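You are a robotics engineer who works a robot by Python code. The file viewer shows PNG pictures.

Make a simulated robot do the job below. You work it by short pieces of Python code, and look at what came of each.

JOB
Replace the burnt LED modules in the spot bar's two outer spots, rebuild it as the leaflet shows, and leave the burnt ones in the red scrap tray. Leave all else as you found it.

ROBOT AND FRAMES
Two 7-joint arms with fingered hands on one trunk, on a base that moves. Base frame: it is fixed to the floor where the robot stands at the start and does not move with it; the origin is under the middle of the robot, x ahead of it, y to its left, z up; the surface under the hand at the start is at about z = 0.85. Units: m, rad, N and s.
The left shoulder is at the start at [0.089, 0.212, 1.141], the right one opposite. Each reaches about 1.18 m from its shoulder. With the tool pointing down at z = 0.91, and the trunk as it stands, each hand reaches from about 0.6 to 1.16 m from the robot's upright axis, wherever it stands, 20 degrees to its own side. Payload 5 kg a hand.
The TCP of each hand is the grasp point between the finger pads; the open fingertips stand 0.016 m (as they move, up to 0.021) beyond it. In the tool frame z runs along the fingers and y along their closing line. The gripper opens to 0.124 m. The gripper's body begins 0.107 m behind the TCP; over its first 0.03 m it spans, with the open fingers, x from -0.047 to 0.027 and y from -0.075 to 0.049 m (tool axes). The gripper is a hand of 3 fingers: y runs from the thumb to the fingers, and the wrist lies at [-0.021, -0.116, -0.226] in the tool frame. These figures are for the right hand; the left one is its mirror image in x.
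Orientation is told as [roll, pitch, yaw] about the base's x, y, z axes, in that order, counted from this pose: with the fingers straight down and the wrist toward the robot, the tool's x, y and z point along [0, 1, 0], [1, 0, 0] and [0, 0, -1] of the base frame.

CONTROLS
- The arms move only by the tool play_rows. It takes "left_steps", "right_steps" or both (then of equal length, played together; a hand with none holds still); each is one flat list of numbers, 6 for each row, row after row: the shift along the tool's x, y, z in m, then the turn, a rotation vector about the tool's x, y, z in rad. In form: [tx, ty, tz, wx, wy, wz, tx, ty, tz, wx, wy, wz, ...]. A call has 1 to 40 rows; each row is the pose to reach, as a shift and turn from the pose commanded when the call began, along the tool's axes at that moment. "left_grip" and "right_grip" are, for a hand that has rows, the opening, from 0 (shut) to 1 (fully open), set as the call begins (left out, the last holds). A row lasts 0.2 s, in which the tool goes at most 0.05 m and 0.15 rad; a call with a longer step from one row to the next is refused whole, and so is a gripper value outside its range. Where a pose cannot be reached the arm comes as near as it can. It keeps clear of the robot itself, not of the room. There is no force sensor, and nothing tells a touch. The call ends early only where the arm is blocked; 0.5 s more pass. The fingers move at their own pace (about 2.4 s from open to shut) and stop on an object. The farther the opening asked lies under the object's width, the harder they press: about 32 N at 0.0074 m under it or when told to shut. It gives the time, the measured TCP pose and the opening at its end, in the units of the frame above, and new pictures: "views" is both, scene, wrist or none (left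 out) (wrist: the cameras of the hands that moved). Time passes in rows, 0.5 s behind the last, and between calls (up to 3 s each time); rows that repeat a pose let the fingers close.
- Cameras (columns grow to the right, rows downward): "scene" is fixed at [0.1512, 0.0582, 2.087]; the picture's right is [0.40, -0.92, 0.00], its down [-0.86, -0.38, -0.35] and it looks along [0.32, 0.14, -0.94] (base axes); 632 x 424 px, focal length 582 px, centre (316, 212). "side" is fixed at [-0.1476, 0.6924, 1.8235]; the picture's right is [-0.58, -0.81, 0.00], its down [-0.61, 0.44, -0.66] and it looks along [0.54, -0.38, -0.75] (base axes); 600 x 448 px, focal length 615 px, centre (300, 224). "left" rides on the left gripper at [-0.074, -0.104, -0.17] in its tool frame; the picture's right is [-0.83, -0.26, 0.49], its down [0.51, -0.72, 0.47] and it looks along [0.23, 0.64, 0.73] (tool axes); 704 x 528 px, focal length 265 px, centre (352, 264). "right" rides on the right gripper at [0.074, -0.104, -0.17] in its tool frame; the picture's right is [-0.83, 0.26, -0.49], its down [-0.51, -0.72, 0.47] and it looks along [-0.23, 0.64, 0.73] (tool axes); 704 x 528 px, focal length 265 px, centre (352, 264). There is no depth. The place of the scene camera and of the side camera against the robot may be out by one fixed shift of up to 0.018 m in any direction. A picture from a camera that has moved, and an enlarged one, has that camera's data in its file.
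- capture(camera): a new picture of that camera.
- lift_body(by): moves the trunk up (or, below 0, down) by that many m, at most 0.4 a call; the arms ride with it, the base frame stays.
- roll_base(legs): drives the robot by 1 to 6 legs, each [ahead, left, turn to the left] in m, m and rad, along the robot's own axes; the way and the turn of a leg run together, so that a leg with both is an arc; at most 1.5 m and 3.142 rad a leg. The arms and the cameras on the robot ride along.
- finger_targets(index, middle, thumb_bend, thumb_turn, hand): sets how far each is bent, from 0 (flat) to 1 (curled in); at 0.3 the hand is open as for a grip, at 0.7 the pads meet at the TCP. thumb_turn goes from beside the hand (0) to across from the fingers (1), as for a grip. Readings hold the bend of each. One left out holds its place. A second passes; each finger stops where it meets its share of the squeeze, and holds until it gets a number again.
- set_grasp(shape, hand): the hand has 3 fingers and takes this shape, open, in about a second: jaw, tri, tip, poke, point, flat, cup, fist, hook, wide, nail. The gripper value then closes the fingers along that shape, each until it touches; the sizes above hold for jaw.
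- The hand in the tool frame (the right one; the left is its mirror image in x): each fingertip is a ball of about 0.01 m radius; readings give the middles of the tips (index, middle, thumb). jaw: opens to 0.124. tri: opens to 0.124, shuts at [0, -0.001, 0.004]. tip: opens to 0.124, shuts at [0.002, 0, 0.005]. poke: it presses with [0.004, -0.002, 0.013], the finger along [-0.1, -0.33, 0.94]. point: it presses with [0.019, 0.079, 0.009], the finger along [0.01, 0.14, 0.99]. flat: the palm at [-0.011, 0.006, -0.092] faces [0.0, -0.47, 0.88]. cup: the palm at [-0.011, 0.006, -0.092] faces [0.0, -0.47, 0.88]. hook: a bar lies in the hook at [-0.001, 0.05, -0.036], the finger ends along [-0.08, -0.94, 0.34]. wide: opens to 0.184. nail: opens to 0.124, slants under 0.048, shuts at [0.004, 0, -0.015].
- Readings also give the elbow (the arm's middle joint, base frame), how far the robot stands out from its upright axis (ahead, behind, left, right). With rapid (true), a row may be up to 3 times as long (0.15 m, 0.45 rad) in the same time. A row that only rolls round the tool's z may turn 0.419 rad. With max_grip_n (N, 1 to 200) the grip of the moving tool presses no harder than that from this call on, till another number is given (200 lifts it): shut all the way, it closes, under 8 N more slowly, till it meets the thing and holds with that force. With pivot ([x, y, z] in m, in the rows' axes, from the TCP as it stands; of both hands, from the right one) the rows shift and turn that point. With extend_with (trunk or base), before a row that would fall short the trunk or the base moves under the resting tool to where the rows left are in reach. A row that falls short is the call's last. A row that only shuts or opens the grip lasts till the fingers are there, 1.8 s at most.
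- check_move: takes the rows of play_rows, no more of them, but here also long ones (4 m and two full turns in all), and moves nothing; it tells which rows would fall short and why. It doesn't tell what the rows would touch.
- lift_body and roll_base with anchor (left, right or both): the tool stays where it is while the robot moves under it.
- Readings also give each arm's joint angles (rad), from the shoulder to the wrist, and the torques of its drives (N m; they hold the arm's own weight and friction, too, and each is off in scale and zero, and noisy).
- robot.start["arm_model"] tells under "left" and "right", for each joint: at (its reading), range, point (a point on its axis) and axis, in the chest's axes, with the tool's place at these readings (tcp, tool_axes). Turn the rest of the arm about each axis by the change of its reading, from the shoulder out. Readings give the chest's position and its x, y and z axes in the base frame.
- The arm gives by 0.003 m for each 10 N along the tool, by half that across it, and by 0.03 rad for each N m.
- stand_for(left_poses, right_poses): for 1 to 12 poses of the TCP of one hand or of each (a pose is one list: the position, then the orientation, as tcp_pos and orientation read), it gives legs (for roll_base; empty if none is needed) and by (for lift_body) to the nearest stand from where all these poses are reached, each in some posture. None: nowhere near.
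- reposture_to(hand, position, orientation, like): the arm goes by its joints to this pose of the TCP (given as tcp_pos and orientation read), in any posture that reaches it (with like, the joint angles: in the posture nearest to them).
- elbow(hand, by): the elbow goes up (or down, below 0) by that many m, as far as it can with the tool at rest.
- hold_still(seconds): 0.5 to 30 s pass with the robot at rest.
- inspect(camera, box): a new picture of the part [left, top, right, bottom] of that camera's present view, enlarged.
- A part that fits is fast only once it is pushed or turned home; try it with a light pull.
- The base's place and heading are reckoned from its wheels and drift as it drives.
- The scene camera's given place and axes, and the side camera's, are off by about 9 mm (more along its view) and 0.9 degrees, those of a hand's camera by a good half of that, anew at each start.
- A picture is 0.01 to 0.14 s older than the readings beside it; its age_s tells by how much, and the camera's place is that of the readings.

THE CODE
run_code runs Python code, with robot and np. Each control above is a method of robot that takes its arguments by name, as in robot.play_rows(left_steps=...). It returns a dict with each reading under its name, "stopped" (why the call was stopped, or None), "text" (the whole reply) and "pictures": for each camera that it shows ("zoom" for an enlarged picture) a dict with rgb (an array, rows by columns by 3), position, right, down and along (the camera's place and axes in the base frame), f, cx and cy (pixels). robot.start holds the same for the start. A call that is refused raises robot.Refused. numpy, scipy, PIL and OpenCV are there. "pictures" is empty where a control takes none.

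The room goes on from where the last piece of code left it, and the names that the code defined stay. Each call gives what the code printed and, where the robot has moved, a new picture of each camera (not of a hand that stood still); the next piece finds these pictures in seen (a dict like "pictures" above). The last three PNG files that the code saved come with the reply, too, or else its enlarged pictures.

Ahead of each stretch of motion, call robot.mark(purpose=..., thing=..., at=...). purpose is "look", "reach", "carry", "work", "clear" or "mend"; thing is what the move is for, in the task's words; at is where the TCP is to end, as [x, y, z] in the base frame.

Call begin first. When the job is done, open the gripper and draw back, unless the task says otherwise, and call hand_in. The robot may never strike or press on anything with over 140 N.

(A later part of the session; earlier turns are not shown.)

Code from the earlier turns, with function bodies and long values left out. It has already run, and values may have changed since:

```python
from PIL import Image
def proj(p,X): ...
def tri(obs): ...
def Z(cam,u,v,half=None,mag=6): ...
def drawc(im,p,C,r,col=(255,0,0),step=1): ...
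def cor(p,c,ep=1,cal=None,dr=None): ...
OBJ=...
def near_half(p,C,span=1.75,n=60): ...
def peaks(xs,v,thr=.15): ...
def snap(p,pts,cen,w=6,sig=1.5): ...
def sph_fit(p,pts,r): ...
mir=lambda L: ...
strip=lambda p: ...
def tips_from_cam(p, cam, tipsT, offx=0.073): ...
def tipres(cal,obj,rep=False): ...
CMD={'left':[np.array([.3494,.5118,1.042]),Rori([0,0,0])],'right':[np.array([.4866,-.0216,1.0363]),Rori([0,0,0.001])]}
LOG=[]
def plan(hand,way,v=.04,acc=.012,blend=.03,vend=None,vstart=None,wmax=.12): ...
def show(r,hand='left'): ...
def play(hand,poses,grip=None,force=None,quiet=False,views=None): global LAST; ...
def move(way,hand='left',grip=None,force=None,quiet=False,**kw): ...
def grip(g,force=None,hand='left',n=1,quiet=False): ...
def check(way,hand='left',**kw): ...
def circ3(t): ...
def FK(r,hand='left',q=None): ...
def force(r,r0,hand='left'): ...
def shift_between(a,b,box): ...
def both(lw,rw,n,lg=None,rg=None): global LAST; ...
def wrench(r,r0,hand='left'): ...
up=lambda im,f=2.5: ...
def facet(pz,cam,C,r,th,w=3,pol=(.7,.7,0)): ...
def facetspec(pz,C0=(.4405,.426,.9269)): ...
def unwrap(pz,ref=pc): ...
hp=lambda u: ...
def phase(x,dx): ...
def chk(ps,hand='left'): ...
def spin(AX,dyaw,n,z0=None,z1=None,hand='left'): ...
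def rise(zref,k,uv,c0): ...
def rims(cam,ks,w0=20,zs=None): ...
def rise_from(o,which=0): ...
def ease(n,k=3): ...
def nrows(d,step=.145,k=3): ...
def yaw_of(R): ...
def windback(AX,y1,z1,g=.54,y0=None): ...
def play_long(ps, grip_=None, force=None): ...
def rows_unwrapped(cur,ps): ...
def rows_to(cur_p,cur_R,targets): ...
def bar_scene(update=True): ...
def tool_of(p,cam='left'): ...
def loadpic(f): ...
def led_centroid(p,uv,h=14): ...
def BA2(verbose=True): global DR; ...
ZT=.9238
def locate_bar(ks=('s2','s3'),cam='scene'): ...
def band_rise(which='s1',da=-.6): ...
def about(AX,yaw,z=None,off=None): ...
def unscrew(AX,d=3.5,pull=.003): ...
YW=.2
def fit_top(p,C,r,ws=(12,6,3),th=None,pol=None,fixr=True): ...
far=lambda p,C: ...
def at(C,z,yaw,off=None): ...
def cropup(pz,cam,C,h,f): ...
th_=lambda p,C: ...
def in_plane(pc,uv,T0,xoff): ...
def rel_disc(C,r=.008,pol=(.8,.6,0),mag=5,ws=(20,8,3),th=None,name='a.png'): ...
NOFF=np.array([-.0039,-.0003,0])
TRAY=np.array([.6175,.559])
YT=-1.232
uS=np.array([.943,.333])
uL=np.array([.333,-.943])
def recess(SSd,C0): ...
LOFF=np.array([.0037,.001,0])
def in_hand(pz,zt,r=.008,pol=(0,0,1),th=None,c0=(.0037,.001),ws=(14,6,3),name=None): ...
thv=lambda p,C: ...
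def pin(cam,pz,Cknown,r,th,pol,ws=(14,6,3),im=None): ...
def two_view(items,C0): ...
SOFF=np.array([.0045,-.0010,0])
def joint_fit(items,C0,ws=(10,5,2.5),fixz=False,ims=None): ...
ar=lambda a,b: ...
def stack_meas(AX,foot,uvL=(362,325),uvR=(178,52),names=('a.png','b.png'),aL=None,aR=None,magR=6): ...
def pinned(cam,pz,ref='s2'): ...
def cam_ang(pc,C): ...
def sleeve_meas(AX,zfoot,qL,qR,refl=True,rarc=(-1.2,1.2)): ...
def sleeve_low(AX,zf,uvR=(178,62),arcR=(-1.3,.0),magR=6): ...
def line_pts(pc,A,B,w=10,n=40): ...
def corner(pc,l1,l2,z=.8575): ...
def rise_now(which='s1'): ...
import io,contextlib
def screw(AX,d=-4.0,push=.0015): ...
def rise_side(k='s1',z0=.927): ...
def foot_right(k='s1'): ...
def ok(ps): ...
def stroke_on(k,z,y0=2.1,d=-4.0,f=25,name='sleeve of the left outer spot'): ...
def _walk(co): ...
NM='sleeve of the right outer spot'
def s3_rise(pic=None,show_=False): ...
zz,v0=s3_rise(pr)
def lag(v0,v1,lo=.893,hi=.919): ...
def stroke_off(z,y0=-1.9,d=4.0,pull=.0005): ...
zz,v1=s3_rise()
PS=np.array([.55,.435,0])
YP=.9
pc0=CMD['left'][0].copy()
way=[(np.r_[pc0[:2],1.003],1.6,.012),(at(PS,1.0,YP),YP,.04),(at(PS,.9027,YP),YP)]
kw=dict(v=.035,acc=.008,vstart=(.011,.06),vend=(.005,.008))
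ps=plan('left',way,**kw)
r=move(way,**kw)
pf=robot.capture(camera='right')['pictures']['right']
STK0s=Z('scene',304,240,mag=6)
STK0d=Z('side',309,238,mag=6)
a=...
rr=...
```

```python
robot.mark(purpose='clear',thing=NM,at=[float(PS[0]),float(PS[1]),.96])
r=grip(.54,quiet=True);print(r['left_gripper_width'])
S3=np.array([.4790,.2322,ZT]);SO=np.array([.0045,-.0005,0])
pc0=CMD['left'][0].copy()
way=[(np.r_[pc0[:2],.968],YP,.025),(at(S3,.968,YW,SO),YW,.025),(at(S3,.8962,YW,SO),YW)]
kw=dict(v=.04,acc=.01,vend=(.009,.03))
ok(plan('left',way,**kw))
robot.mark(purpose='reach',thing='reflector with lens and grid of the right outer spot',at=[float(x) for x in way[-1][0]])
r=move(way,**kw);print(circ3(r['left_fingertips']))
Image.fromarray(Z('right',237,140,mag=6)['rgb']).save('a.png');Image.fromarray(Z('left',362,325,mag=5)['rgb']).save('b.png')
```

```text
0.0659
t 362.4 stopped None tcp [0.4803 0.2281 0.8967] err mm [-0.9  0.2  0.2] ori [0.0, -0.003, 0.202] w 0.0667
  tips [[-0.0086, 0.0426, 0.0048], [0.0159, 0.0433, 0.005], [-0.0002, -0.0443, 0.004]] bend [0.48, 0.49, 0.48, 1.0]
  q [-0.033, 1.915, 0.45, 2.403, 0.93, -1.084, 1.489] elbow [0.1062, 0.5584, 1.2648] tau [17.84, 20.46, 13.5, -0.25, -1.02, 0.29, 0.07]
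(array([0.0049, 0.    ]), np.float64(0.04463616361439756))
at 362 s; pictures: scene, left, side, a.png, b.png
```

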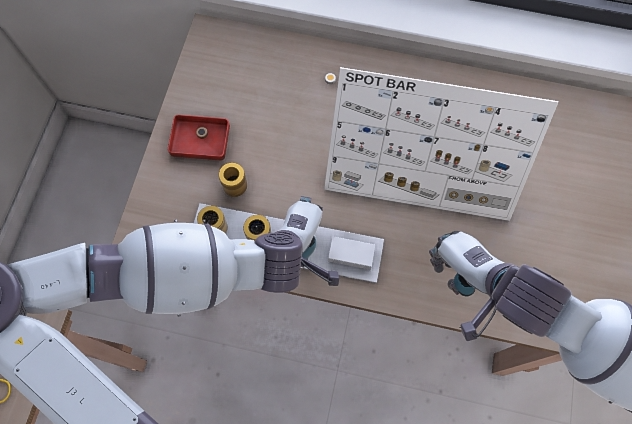

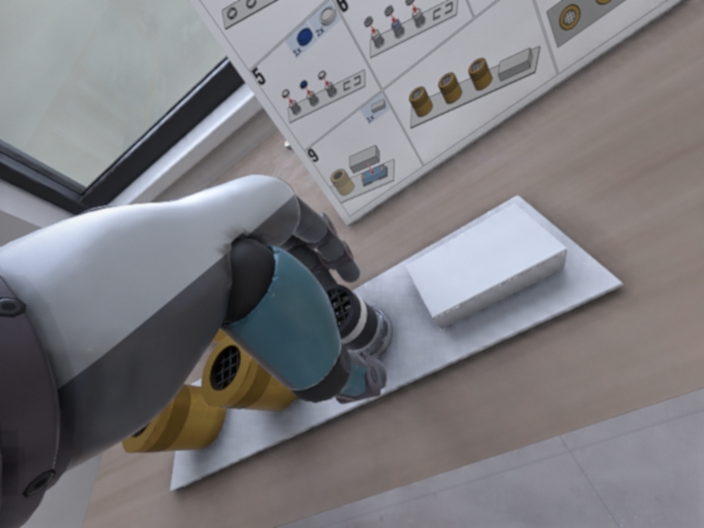

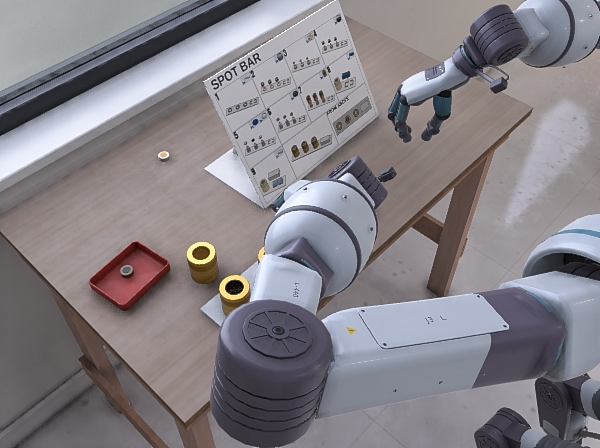

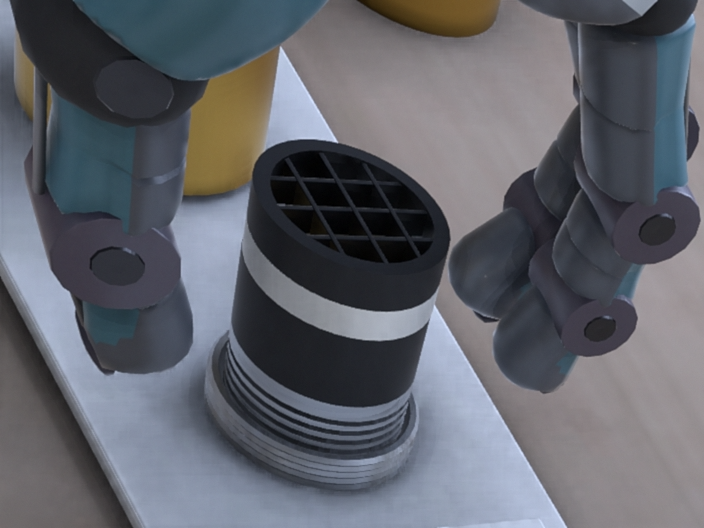

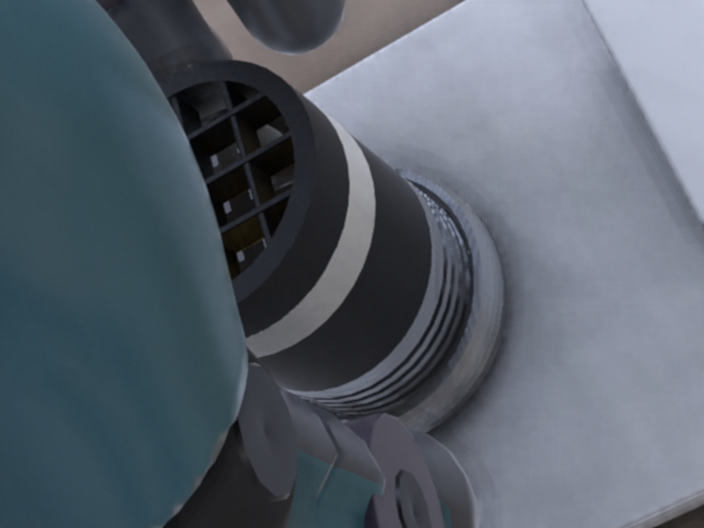

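```python
r=grip(0,force=7);print(circ3(r['left_fingertips']))
Image.fromarray(Z('right',237,140,mag=6)['rgb']).save('a.png');Image.fromarray(Z('left',362,325,mag=5)['rgb']).save('b.png')
```

```text
t 364.3 stopped None tcp [0.4802 0.2282 0.8962] err mm [-1.   0.3 -0.3] ori [0.0, -0.003, 0.202] w 0.0325
  tips [[-0.0083, 0.024, 0.0057], [0.0162, 0.0255, 0.0044], [-0.0001, -0.0279, 0.003]] bend [0.61, 0.6, 0.58, 1.0]
  q [-0.033, 1.915, 0.45, 2.403, 0.929, -1.084, 1.491] elbow [0.1062, 0.5584, 1.2648] tau [18.68, 20.77, 13.62, -0.55, -0.95, 0.23, 0.04]
(array([ 0.0055, -0.0004]), np.float64(0.028044097421562705))
at 364 s; pictures: scene, left, side, a.png, b.png
```

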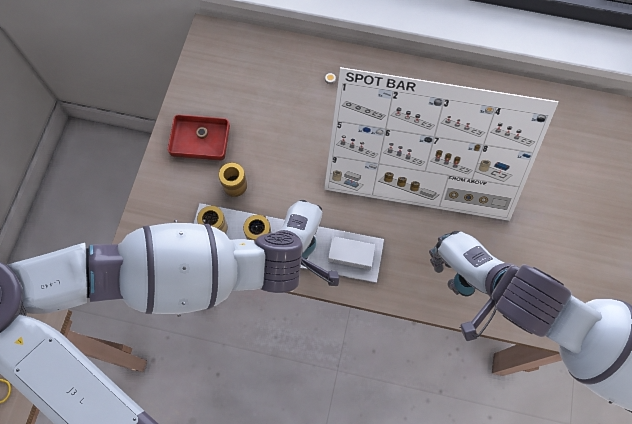

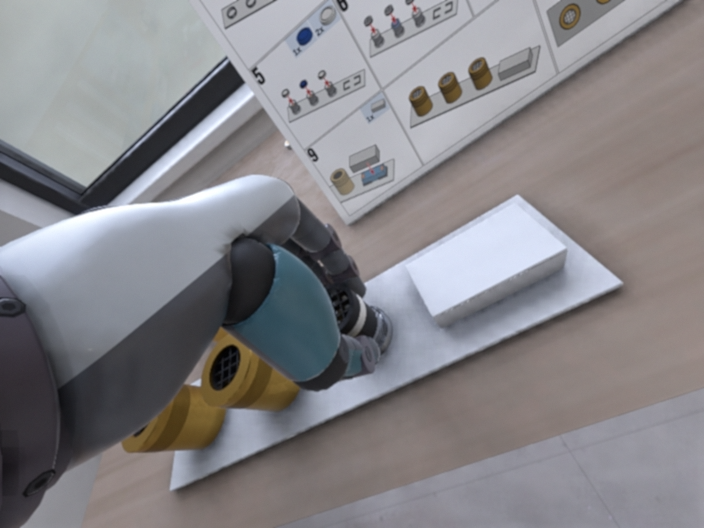

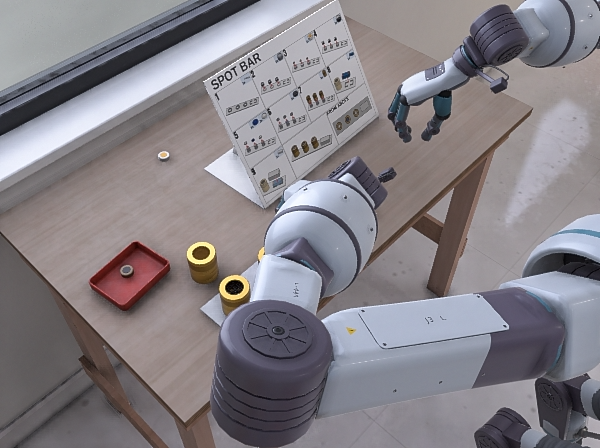

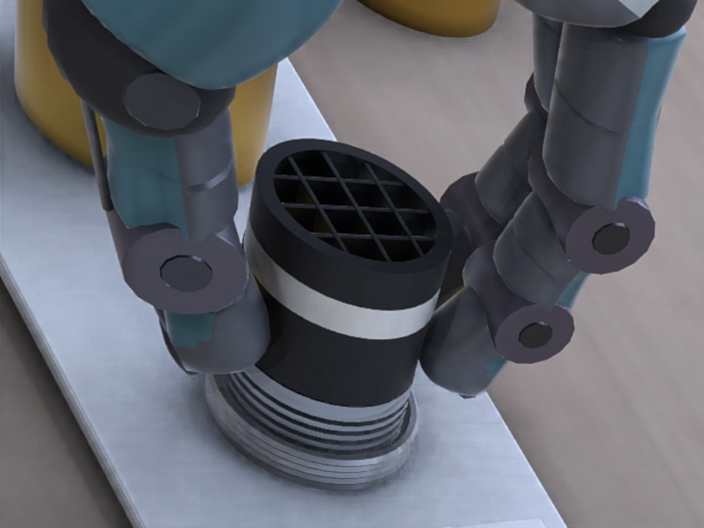

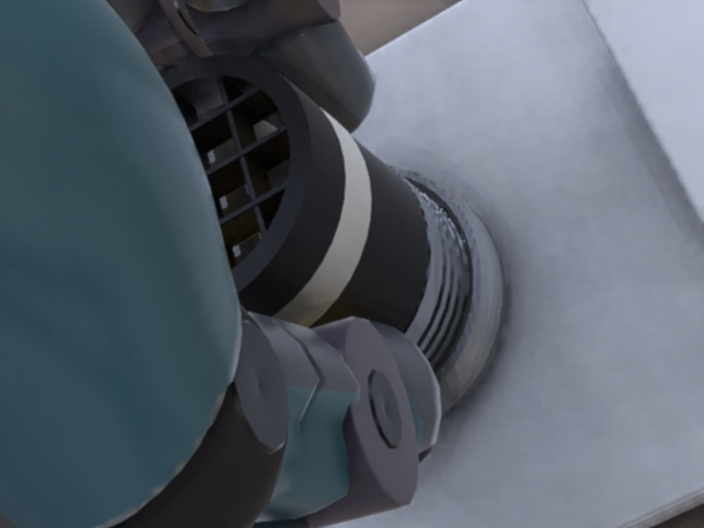

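```python
PK=np.array([.575,.335,0]);pc0=CMD['left'][0].copy()
way=[(np.r_[pc0[:2],.930],YW,.012),(at(PK,.930,YW,SO),YW,.03),(at(PK,.8670,YW,SO),YW)]
kw=dict(v=.022,acc=.005,vstart=(.004,.012),vend=(.004,.008))
ps=plan('left',way,**kw);print(len(ps));ok(ps)
robot.mark(purpose='carry',thing='reflector with lens and grid of the right outer spot (set aside)',at=[float(x) for x in way[-1][0]])
r=move(way,**kw);print(circ3(r['left_fingertips']))
Image.fromarray(Z('right',237,140,mag=6)['rgb']).save('a.png');Image.fromarray(Z('left',362,325,mag=5)['rgb']).save('b.png')
pf=robot.capture(camera='right')['pictures']['right']
Image.fromarray(Z('right',*proj(cor(pf,'right'),np.r_[PK[:2],.875]),mag=6)['rgb']).save('c.png')
```

```text
18
t 368.3 stopped None tcp [0.5765 0.3325 0.8667] err mm [-0.7  1.8 -0.6] ori [0.0, -0.003, 0.202] w 0.0329
  tips [[-0.0083, 0.024, 0.0057], [0.0162, 0.0255, 0.0044], [-0.0003, -0.0287, 0.0034]] bend [0.61, 0.6, 0.58, 1.0]
  q [-0.112, 1.911, 0.431, 2.08, 1.002, -0.859, 1.237] elbow [0.1127, 0.5595, 1.2536] tau [22.03, 22.96, 15.94, -1.55, -0.79, 0.54, 0.07]
(array([ 0.0055, -0.0009]), np.float64(0.02844179343269674))
at 368 s; pictures: scene, left, side, a.png, b.png, c.png
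```

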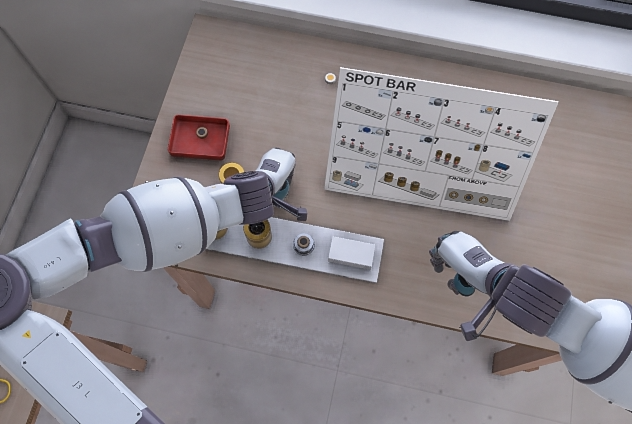

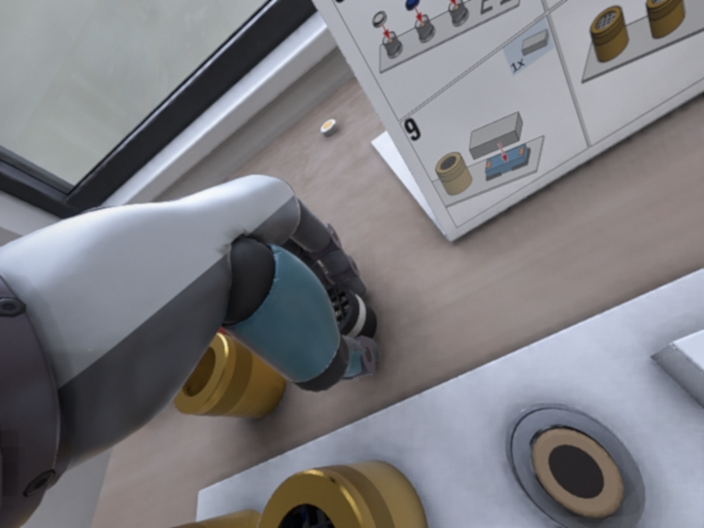

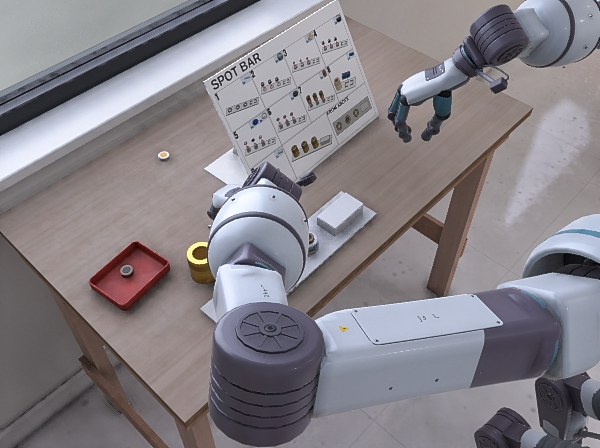

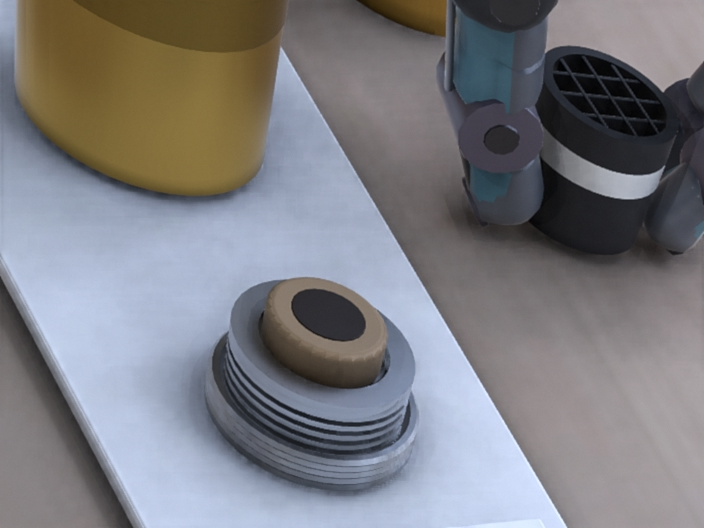

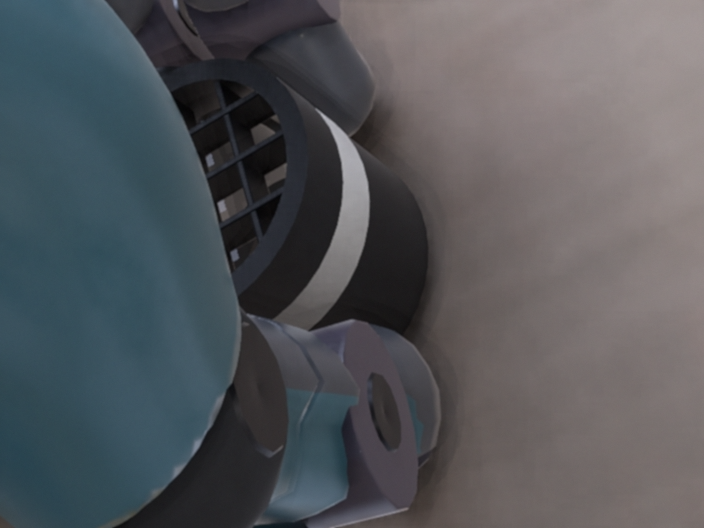

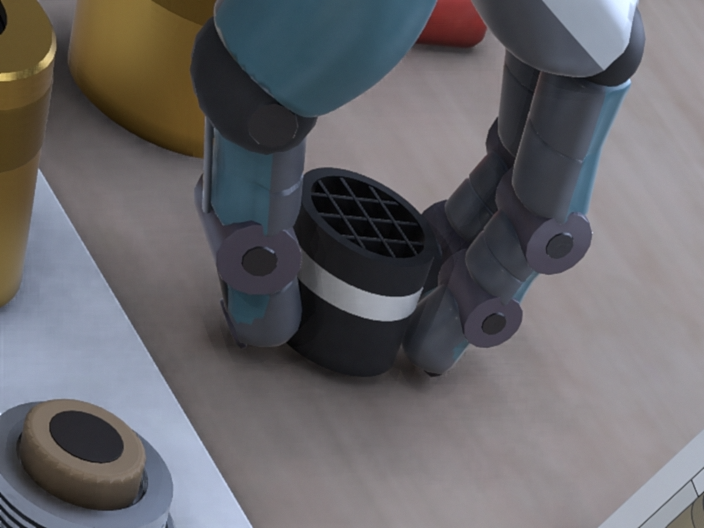

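```python
BR={'scene':Z('scene',304,244,mag=6),'right':Z('right',237,150,mag=6),'left':Z('left',575,470,mag=4)}
Cs={'scene':cor(BR['scene'],'scene')}
with contextlib.redirect_stdout(io.StringIO()): Cs['right']=pinned('right',BR['right'])
Cs['left']=cor(BR['left'],'left')
ob=[];tiles=[]
for cam in Cs:
    a=fit_top(Cs[cam],np.r_[S3[:2],.8885],.008,ws=(16,6,3),pol=(.6,.6,.6));print(cam,a[:3]);ob.append((Cs[cam],*proj(Cs[cam],a[0])))
    im=BR[cam]['rgb'].copy();drawc(im,Cs[cam],a[0],.008);tiles.append(im)
print(tri(ob[:2]),tri(ob))
for t_,n_ in zip(tiles,'abc'): Image.fromarray(t_).save(n_+'.png')
```

```text
scene (array([0.4788, 0.2324, 0.8885]), 0.008, np.float64(0.018596773976999364))
right (array([0.479 , 0.2345, 0.8885]), 0.008, np.float64(0.24799907447119562))
left (array([0.4802, 0.2323, 0.8885]), 0.008, np.float64(1.1896117276103324))
(array([0.4783, 0.2321, 0.8906]), [array([-0.,  0.]), array([0., 0.])]) (array([0.4791, 0.2325, 0.8896]), [array([-0. , -1.7]), array([2.9, 2.5]), array([ 4.8, 14.9])])
at 368 s; pictures: a.png, b.png, c.png
```

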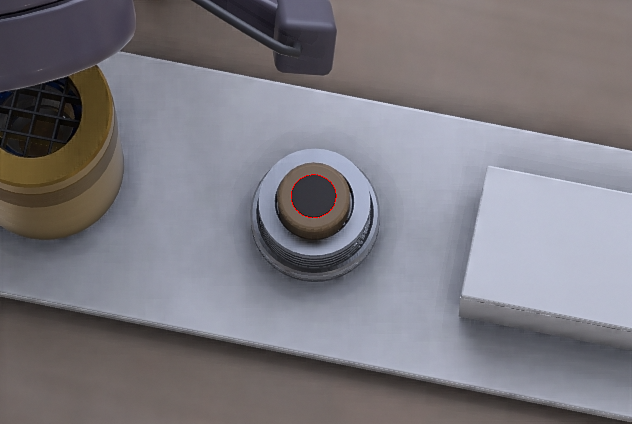

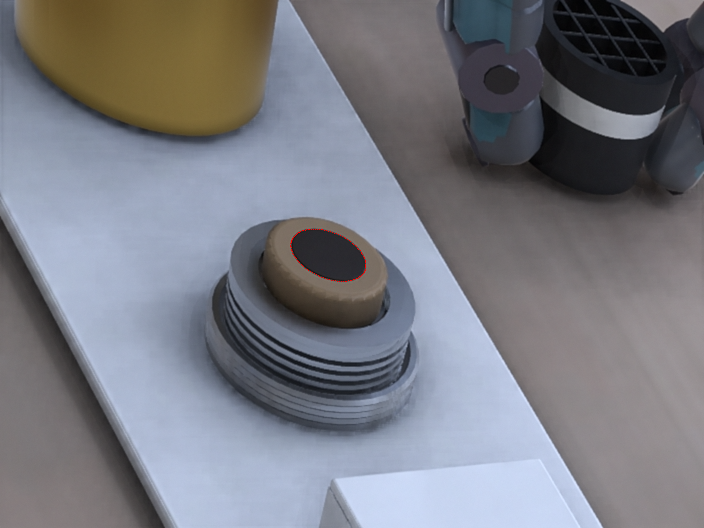

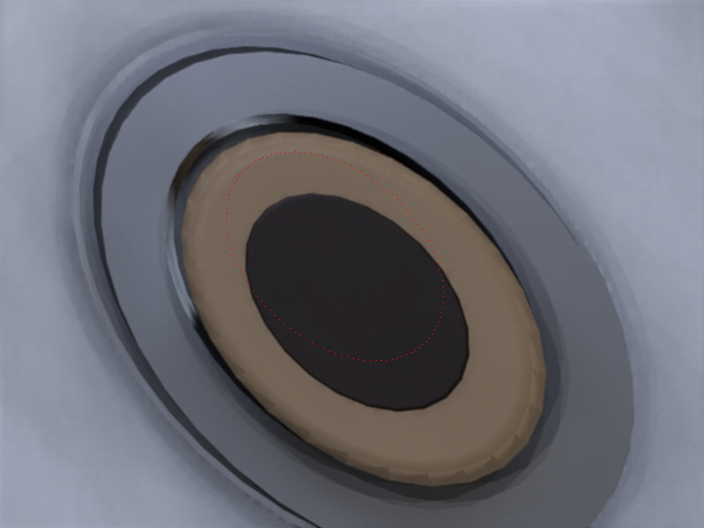

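```python
LB=np.array([.4787,.2323,.8885])
robot.mark(purpose='clear',thing='reflector with lens and grid of the right outer spot',at=[.55,.30,.95])
r=grip(.45,quiet=True);print(r['left_gripper_width'])
pc0=CMD['left'][0].copy()
r=move([(np.r_[pc0[:2],.935],YW,.02),(np.array([.55,.30,.952]),YW)],v=.035,acc=.01,vstart=(.012,.02),quiet=True)
robot.mark(purpose='reach',thing='burnt LED module of the right outer spot',at=[float(x) for x in at(LB,.8782,YW,NOFF)])
r=robot.set_grasp(shape='nail',hand='left');print(r['left_gripper_width'],r['left_fingertips'],r['stopped'])
way=[(at(LB,.945,YW,NOFF),YW,.03),(at(LB,.8782,YW,NOFF),YW)]
kw=dict(v=.016,acc=.006,vend=(.006,.02))
ps=plan('left',way,**kw);print(len(ps),[round(p[2],3) for p,_ in ps]);ok(ps)
```

```text
0.0543
0.113 [[-0.0016, 0.0657, 0.0049], [0.013, -0.0035, -0.0517], [0.0, -0.0716, 0.0023]] None
14 [np.float64(0.952), np.float64(0.951), np.float64(0.95), np.float64(0.949), np.float64(0.948), np.float64(0.946), np.float64(0.938), np.float64(0.925), np.float64(0.91), np.float64(0.9), np.float64(0.894), np.float64(0.889), np.float64(0.883), np.float64(0.878)]
at 373 s; pictures: scene, left, side
```

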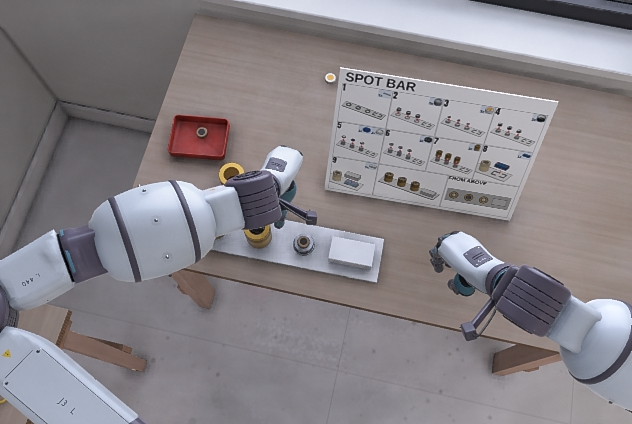

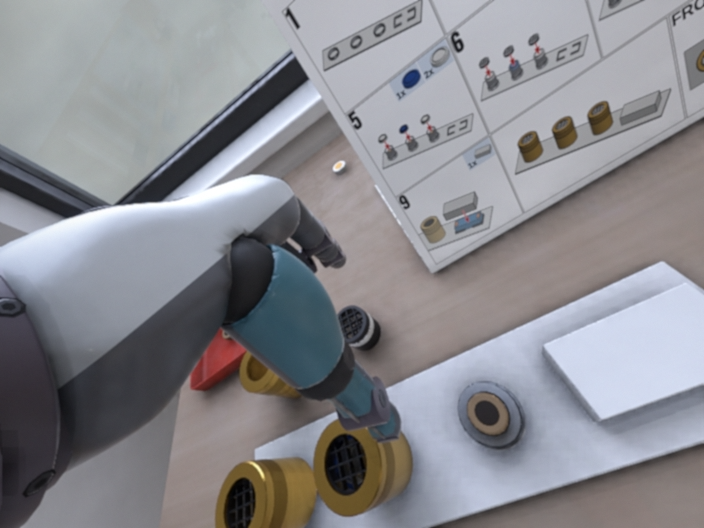

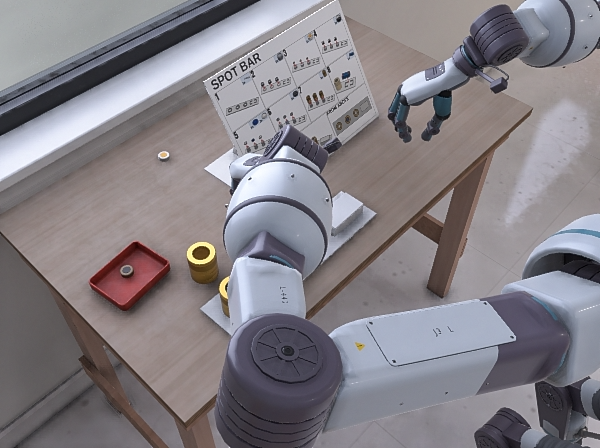

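```python
kw=dict(v=.015,acc=.006,vend=(.0045,.03))
ps=plan('left',way,**kw);print(len(ps),[round(float(p[2]),3) for p,_ in ps])
r=move(way,grip=.245,force=15,**kw)
Image.fromarray(Z('right',237,140,mag=6)['rgb']).save('a.png');Image.fromarray(Z('left',362,325,mag=5)['rgb']).save('b.png')
print(LOG[54][3]['left_fingertips'],LOG[55][3]['left_fingertips'],LOG[56][3]['left_fingertips'])
```

```text
17 [0.952, 0.951, 0.95, 0.949, 0.948, 0.946, 0.94, 0.928, 0.916, 0.909, 0.904, 0.9, 0.895, 0.891, 0.887, 0.882, 0.878]
t 378.4 stopped None tcp [0.4774 0.237  0.8777] err mm [-1.6  0.8 -0.8] ori [0.0, -0.004, 0.201] w 0.0304
  tips [[-0.0041, 0.0251, -0.0139], [0.0129, -0.0043, -0.0574], [-0.0022, -0.0259, -0.0157]] bend [0.71, 0.93, 0.5, 1.0]
  q [-0.049, 1.894, 0.422, 2.4, 0.88, -1.07, 1.492] elbow [0.1005, 0.5613, 1.2544] tau [18.5, 20.92, 13.36, 0.21, -0.97, 0.3, 0.07]
[[-0.0041, 0.0247, -0.0143], [0.0132, -0.0042, -0.0569], [-0.0036, -0.0262, -0.0162]] [[-0.0049, 0.0177, -0.0156], [0.0115, -0.0049, -0.0677], [-0.0028, -0.021, -0.0164]] [[-0.0049, 0.0165, -0.0136], [0.0131, -0.0044, -0.0695], [-0.0028, -0.0218, -0.0174]]
at 378 s; pictures: scene, left, side, a.png, b.png
```

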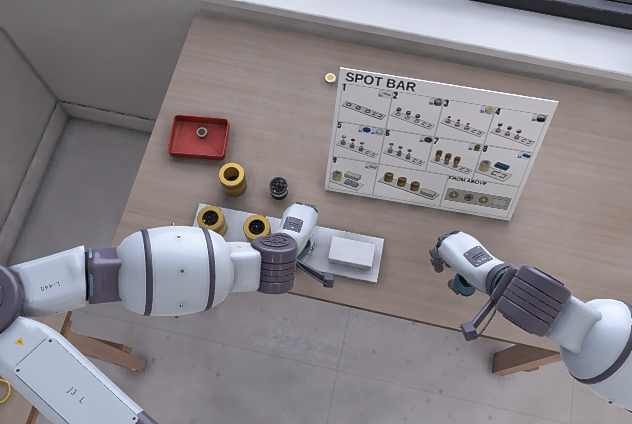

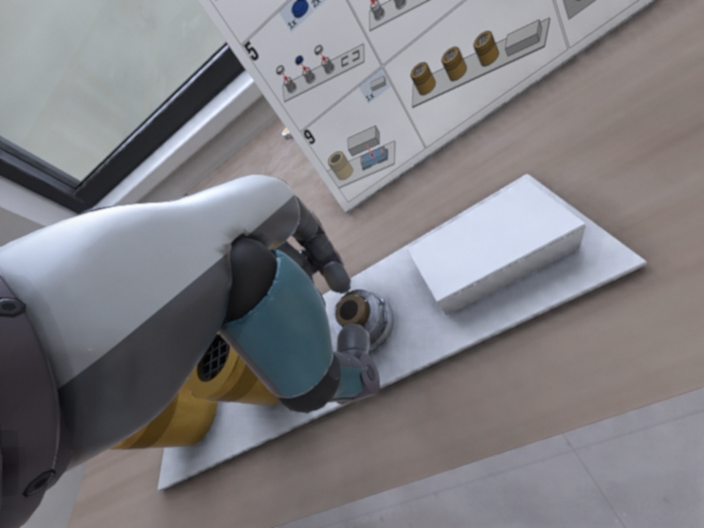

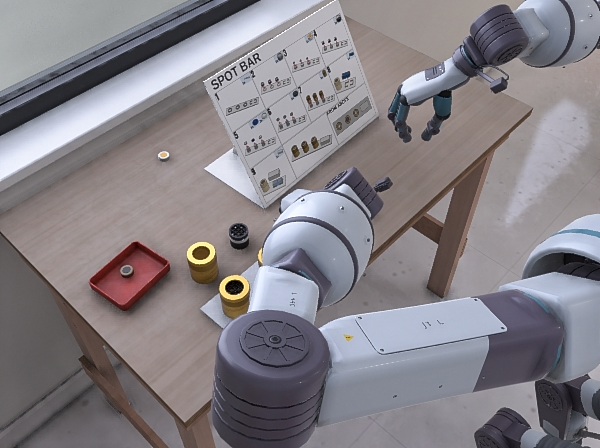

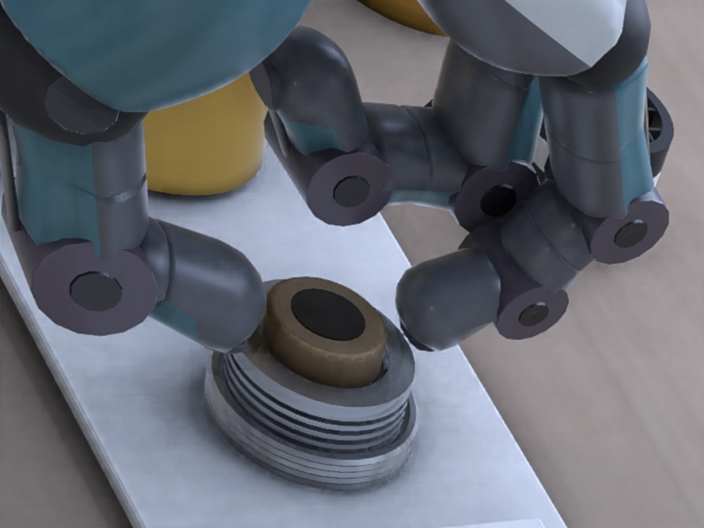

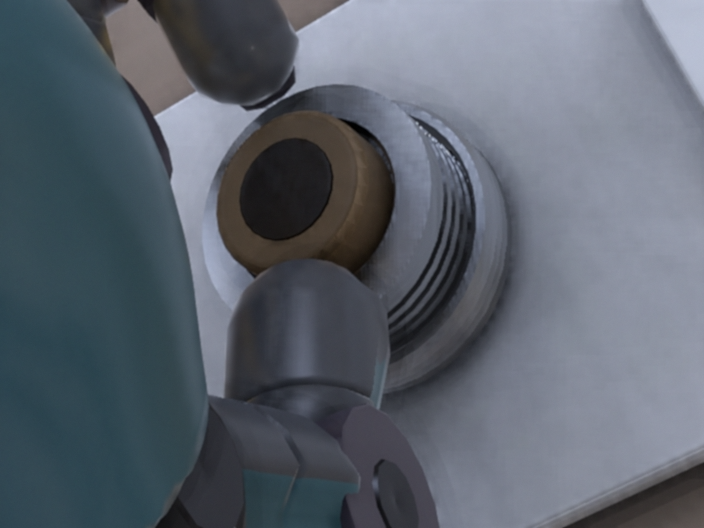

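```python
o_=in_hand(Z('left',362,325,mag=5),-.0108,pol=(.6,.6,.6),c0=(-.0039,0),ws=(20,8,3))
pc0=CMD['left'][0].copy();pc0[2]-=.001
r=play('left',[(pc0,CMD['left'][1])]*4,grip=0,force=5)
Image.fromarray(Z('right',237,140,mag=6)['rgb']).save('a.png');Image.fromarray(Z('left',362,325,mag=5)['rgb']).save('b.png')
```

```text
in hand [-0.0045 -0.0006 -0.0108] fit 0.24 90
t 380.1 stopped None tcp [0.4775 0.237  0.8775] err mm [-1.5  0.8  0. ] ori [0.0, -0.004, 0.201] w 0.0195
  tips [[-0.0052, 0.0179, -0.015], [0.013, -0.0046, -0.0685], [-0.0026, -0.0216, -0.0163]] bend [0.73, 0.99, 0.5, 1.0]
  q [-0.051, 1.894, 0.422, 2.398, 0.88, -1.068, 1.492] elbow [0.1005, 0.5613, 1.2544] tau [17.15, 21.12, 12.43, 0.87, -0.4, 0.18, -0.05]
at 380 s; pictures: scene, left, side, a.png, b.png
```

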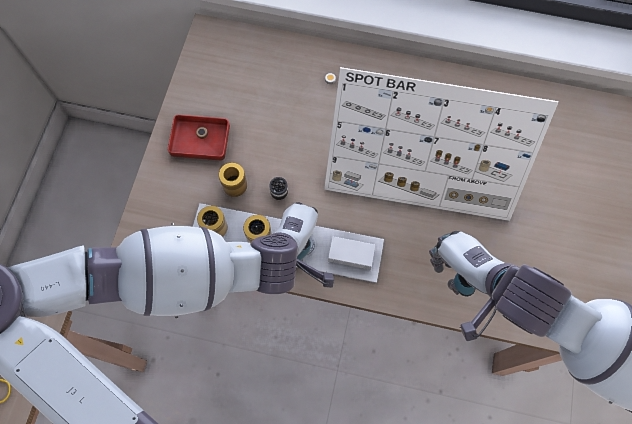

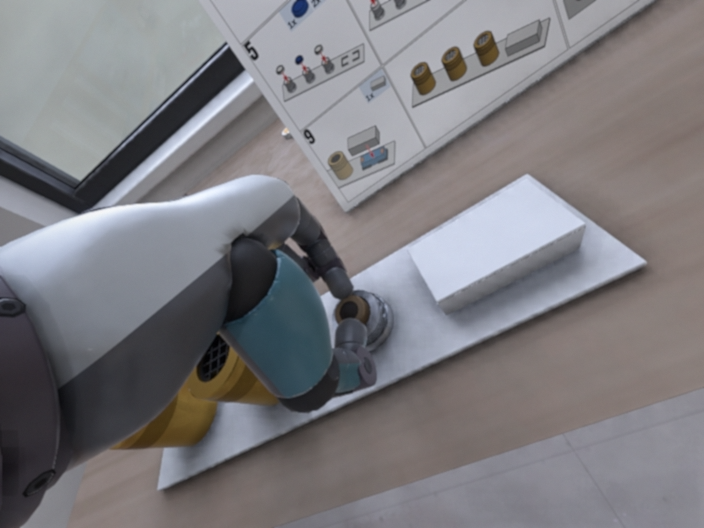

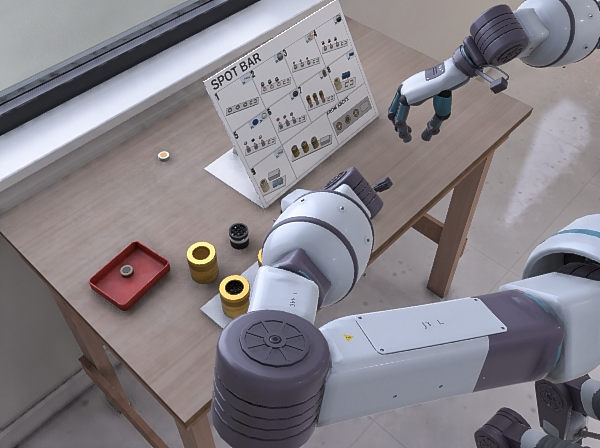

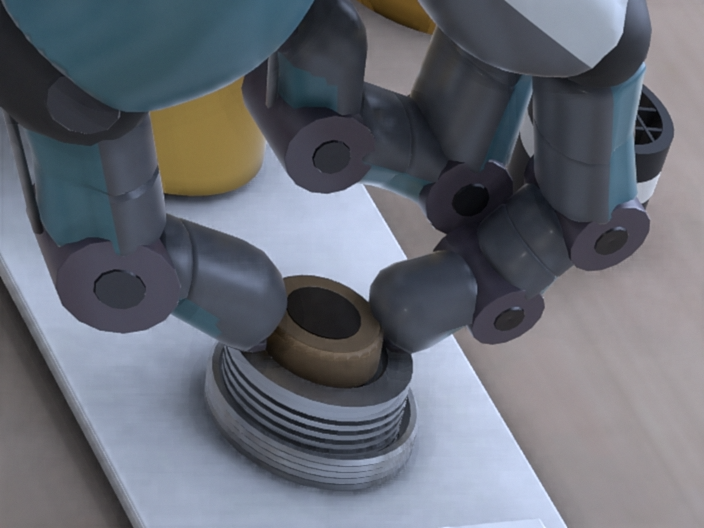

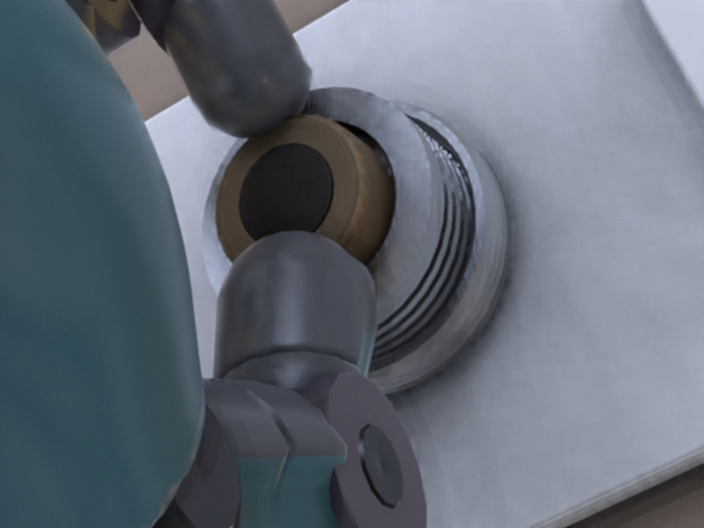

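```python
PT=np.r_[TRAY[:2],0]-.016*np.r_[uS[:2],0]+.005*np.r_[uL[:2],0];print(PT,YT)
robot.mark(purpose='carry',thing='burnt LED module of the right outer spot (to the scrap tray)',at=[float(x) for x in at(PT,.8565,YT,NOFF)])
pc0=CMD['left'][0].copy()
r=play('left',[(pc0+[0,0,dz],CMD['left'][1]) for dz in (.002,.005,.009,.015,.022)])
Image.fromarray(Z('right',237,140,mag=6)['rgb']).save('a.png');Image.fromarray(Z('left',362,325,mag=5)['rgb']).save('b.png')
Image.fromarray(Z('scene',200,137,mag=6)['rgb']).save('c.png')
```

```text
[0.6041 0.549  0.    ] -1.232
t 381.6 stopped None tcp [0.478  0.2366 0.8997] err mm [-1.   0.4  0.2] ori [0.0, -0.004, 0.201] w 0.0174
  tips [[-0.0046, 0.0179, -0.0136], [0.0132, -0.0038, -0.0689], [-0.0026, -0.0213, -0.0163]] bend [0.73, 1.0, 0.5, 1.0]
  q [-0.017, 1.876, 0.447, 2.403, 0.935, -1.098, 1.449] elbow [0.0943, 0.565, 1.2549] tau [18.52, 22.12, 13.6, -0.24, -0.98, 0.33, 0.02]
at 382 s; pictures: scene, left, side, a.png, b.png, c.png
```

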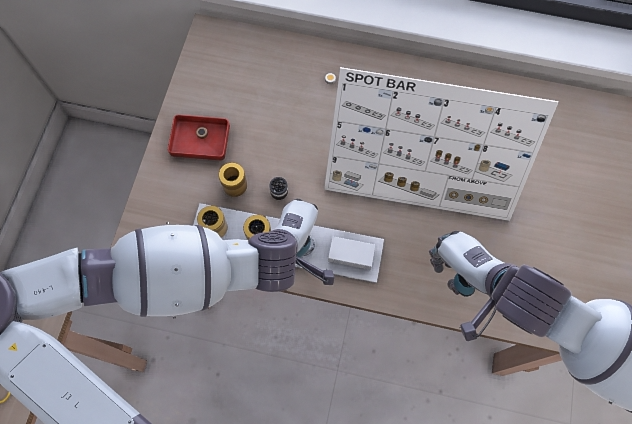

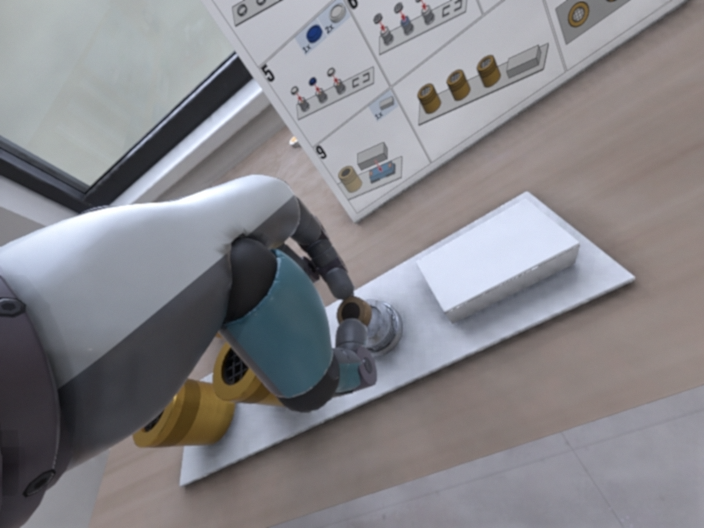

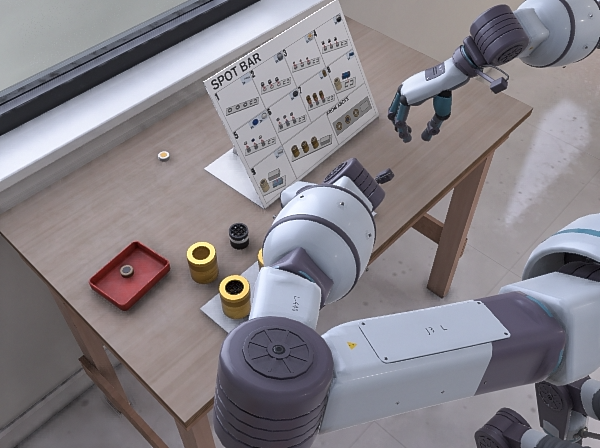

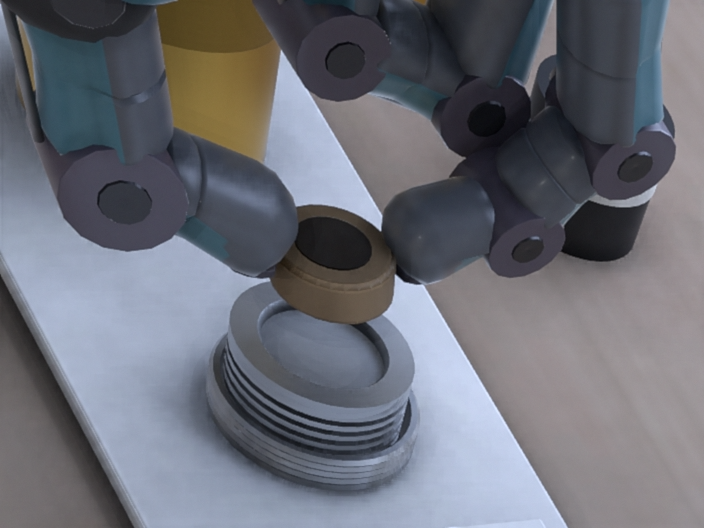

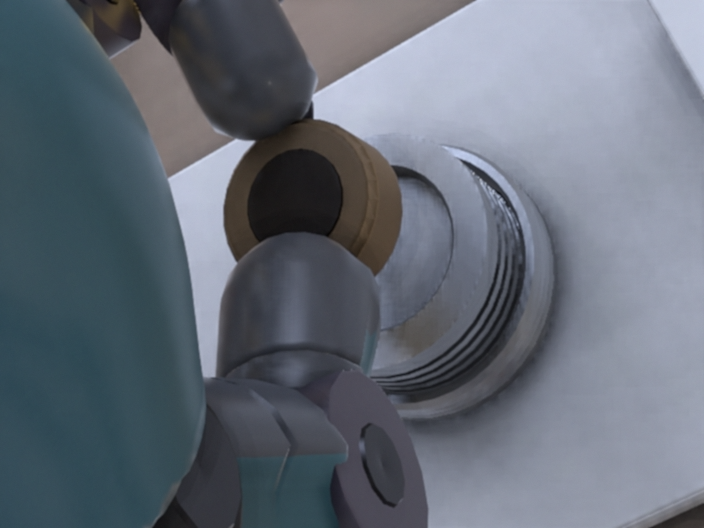

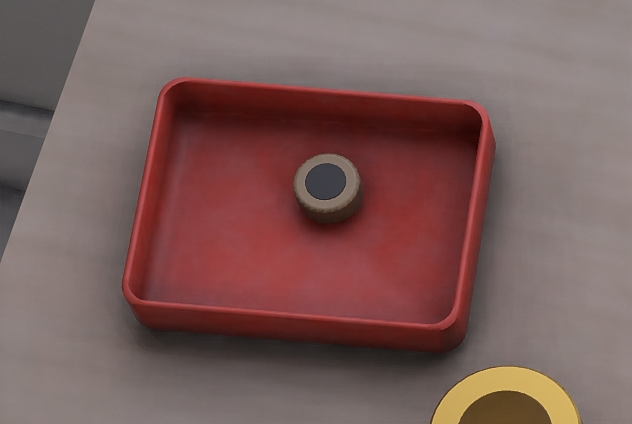

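```python
zt_=cor(Z('scene',200,137,mag=6),'scene');a=fit_top(zt_,np.r_[TRAY[:2]+.016*uS[:2]+.005*uL[:2],.864],.008,ws=(16,6,3),pol=(.6,.6,.6));print('first LED',a[0],a[2],'gap',np.linalg.norm(a[0][:2]-PT[:2])-.026)
assert np.linalg.norm(a[0][:2]-PT[:2])>.0295
pc0=CMD['left'][0].copy()
way=[(np.r_[pc0[:2],.952],YW,.025),(at(PT,.952,YT,NOFF),YT,.035),(at(PT,.8567,YT,NOFF),YT)]
kw=dict(v=.035,acc=.007,vend=(.005,.01))
ps=plan('left',way,**kw);print(len(ps));ok(ps)
r=move(way,**kw)
Image.fromarray(Z('left',362,325,mag=4)['rgb']).save('b.png')
pf=robot.capture(camera='right')['pictures']['right']
Image.fromarray(Z('right',*proj(cor(pf,'right'),np.r_[PT[:2],.875]),mag=6)['rgb']).save('a.png')
```

```text
first LED [0.634  0.5626 0.864 ] 0.2383923166747313 gap 0.006907717356574406
25
t 387.0 stopped None tcp [0.6077 0.5502 0.8583] err mm [-1.   0.2  1.3] ori [-0.002, 0.004, -1.228] w 0.0173
  tips [[-0.0055, 0.0176, -0.0134], [0.0132, -0.0038, -0.0689], [-0.0026, -0.0213, -0.0163]] bend [0.73, 1.0, 0.5, 1.0]
  q [-0.571, 1.97, 0.752, 1.08, 2.601, -1.258, -1.648] elbow [0.1801, 0.5428, 1.2007] tau [27.97, 16.22, 13.2, -4.53, 1.24, -0.19, -0.01]
at 387 s; pictures: scene, left, side, b.png, a.png
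```

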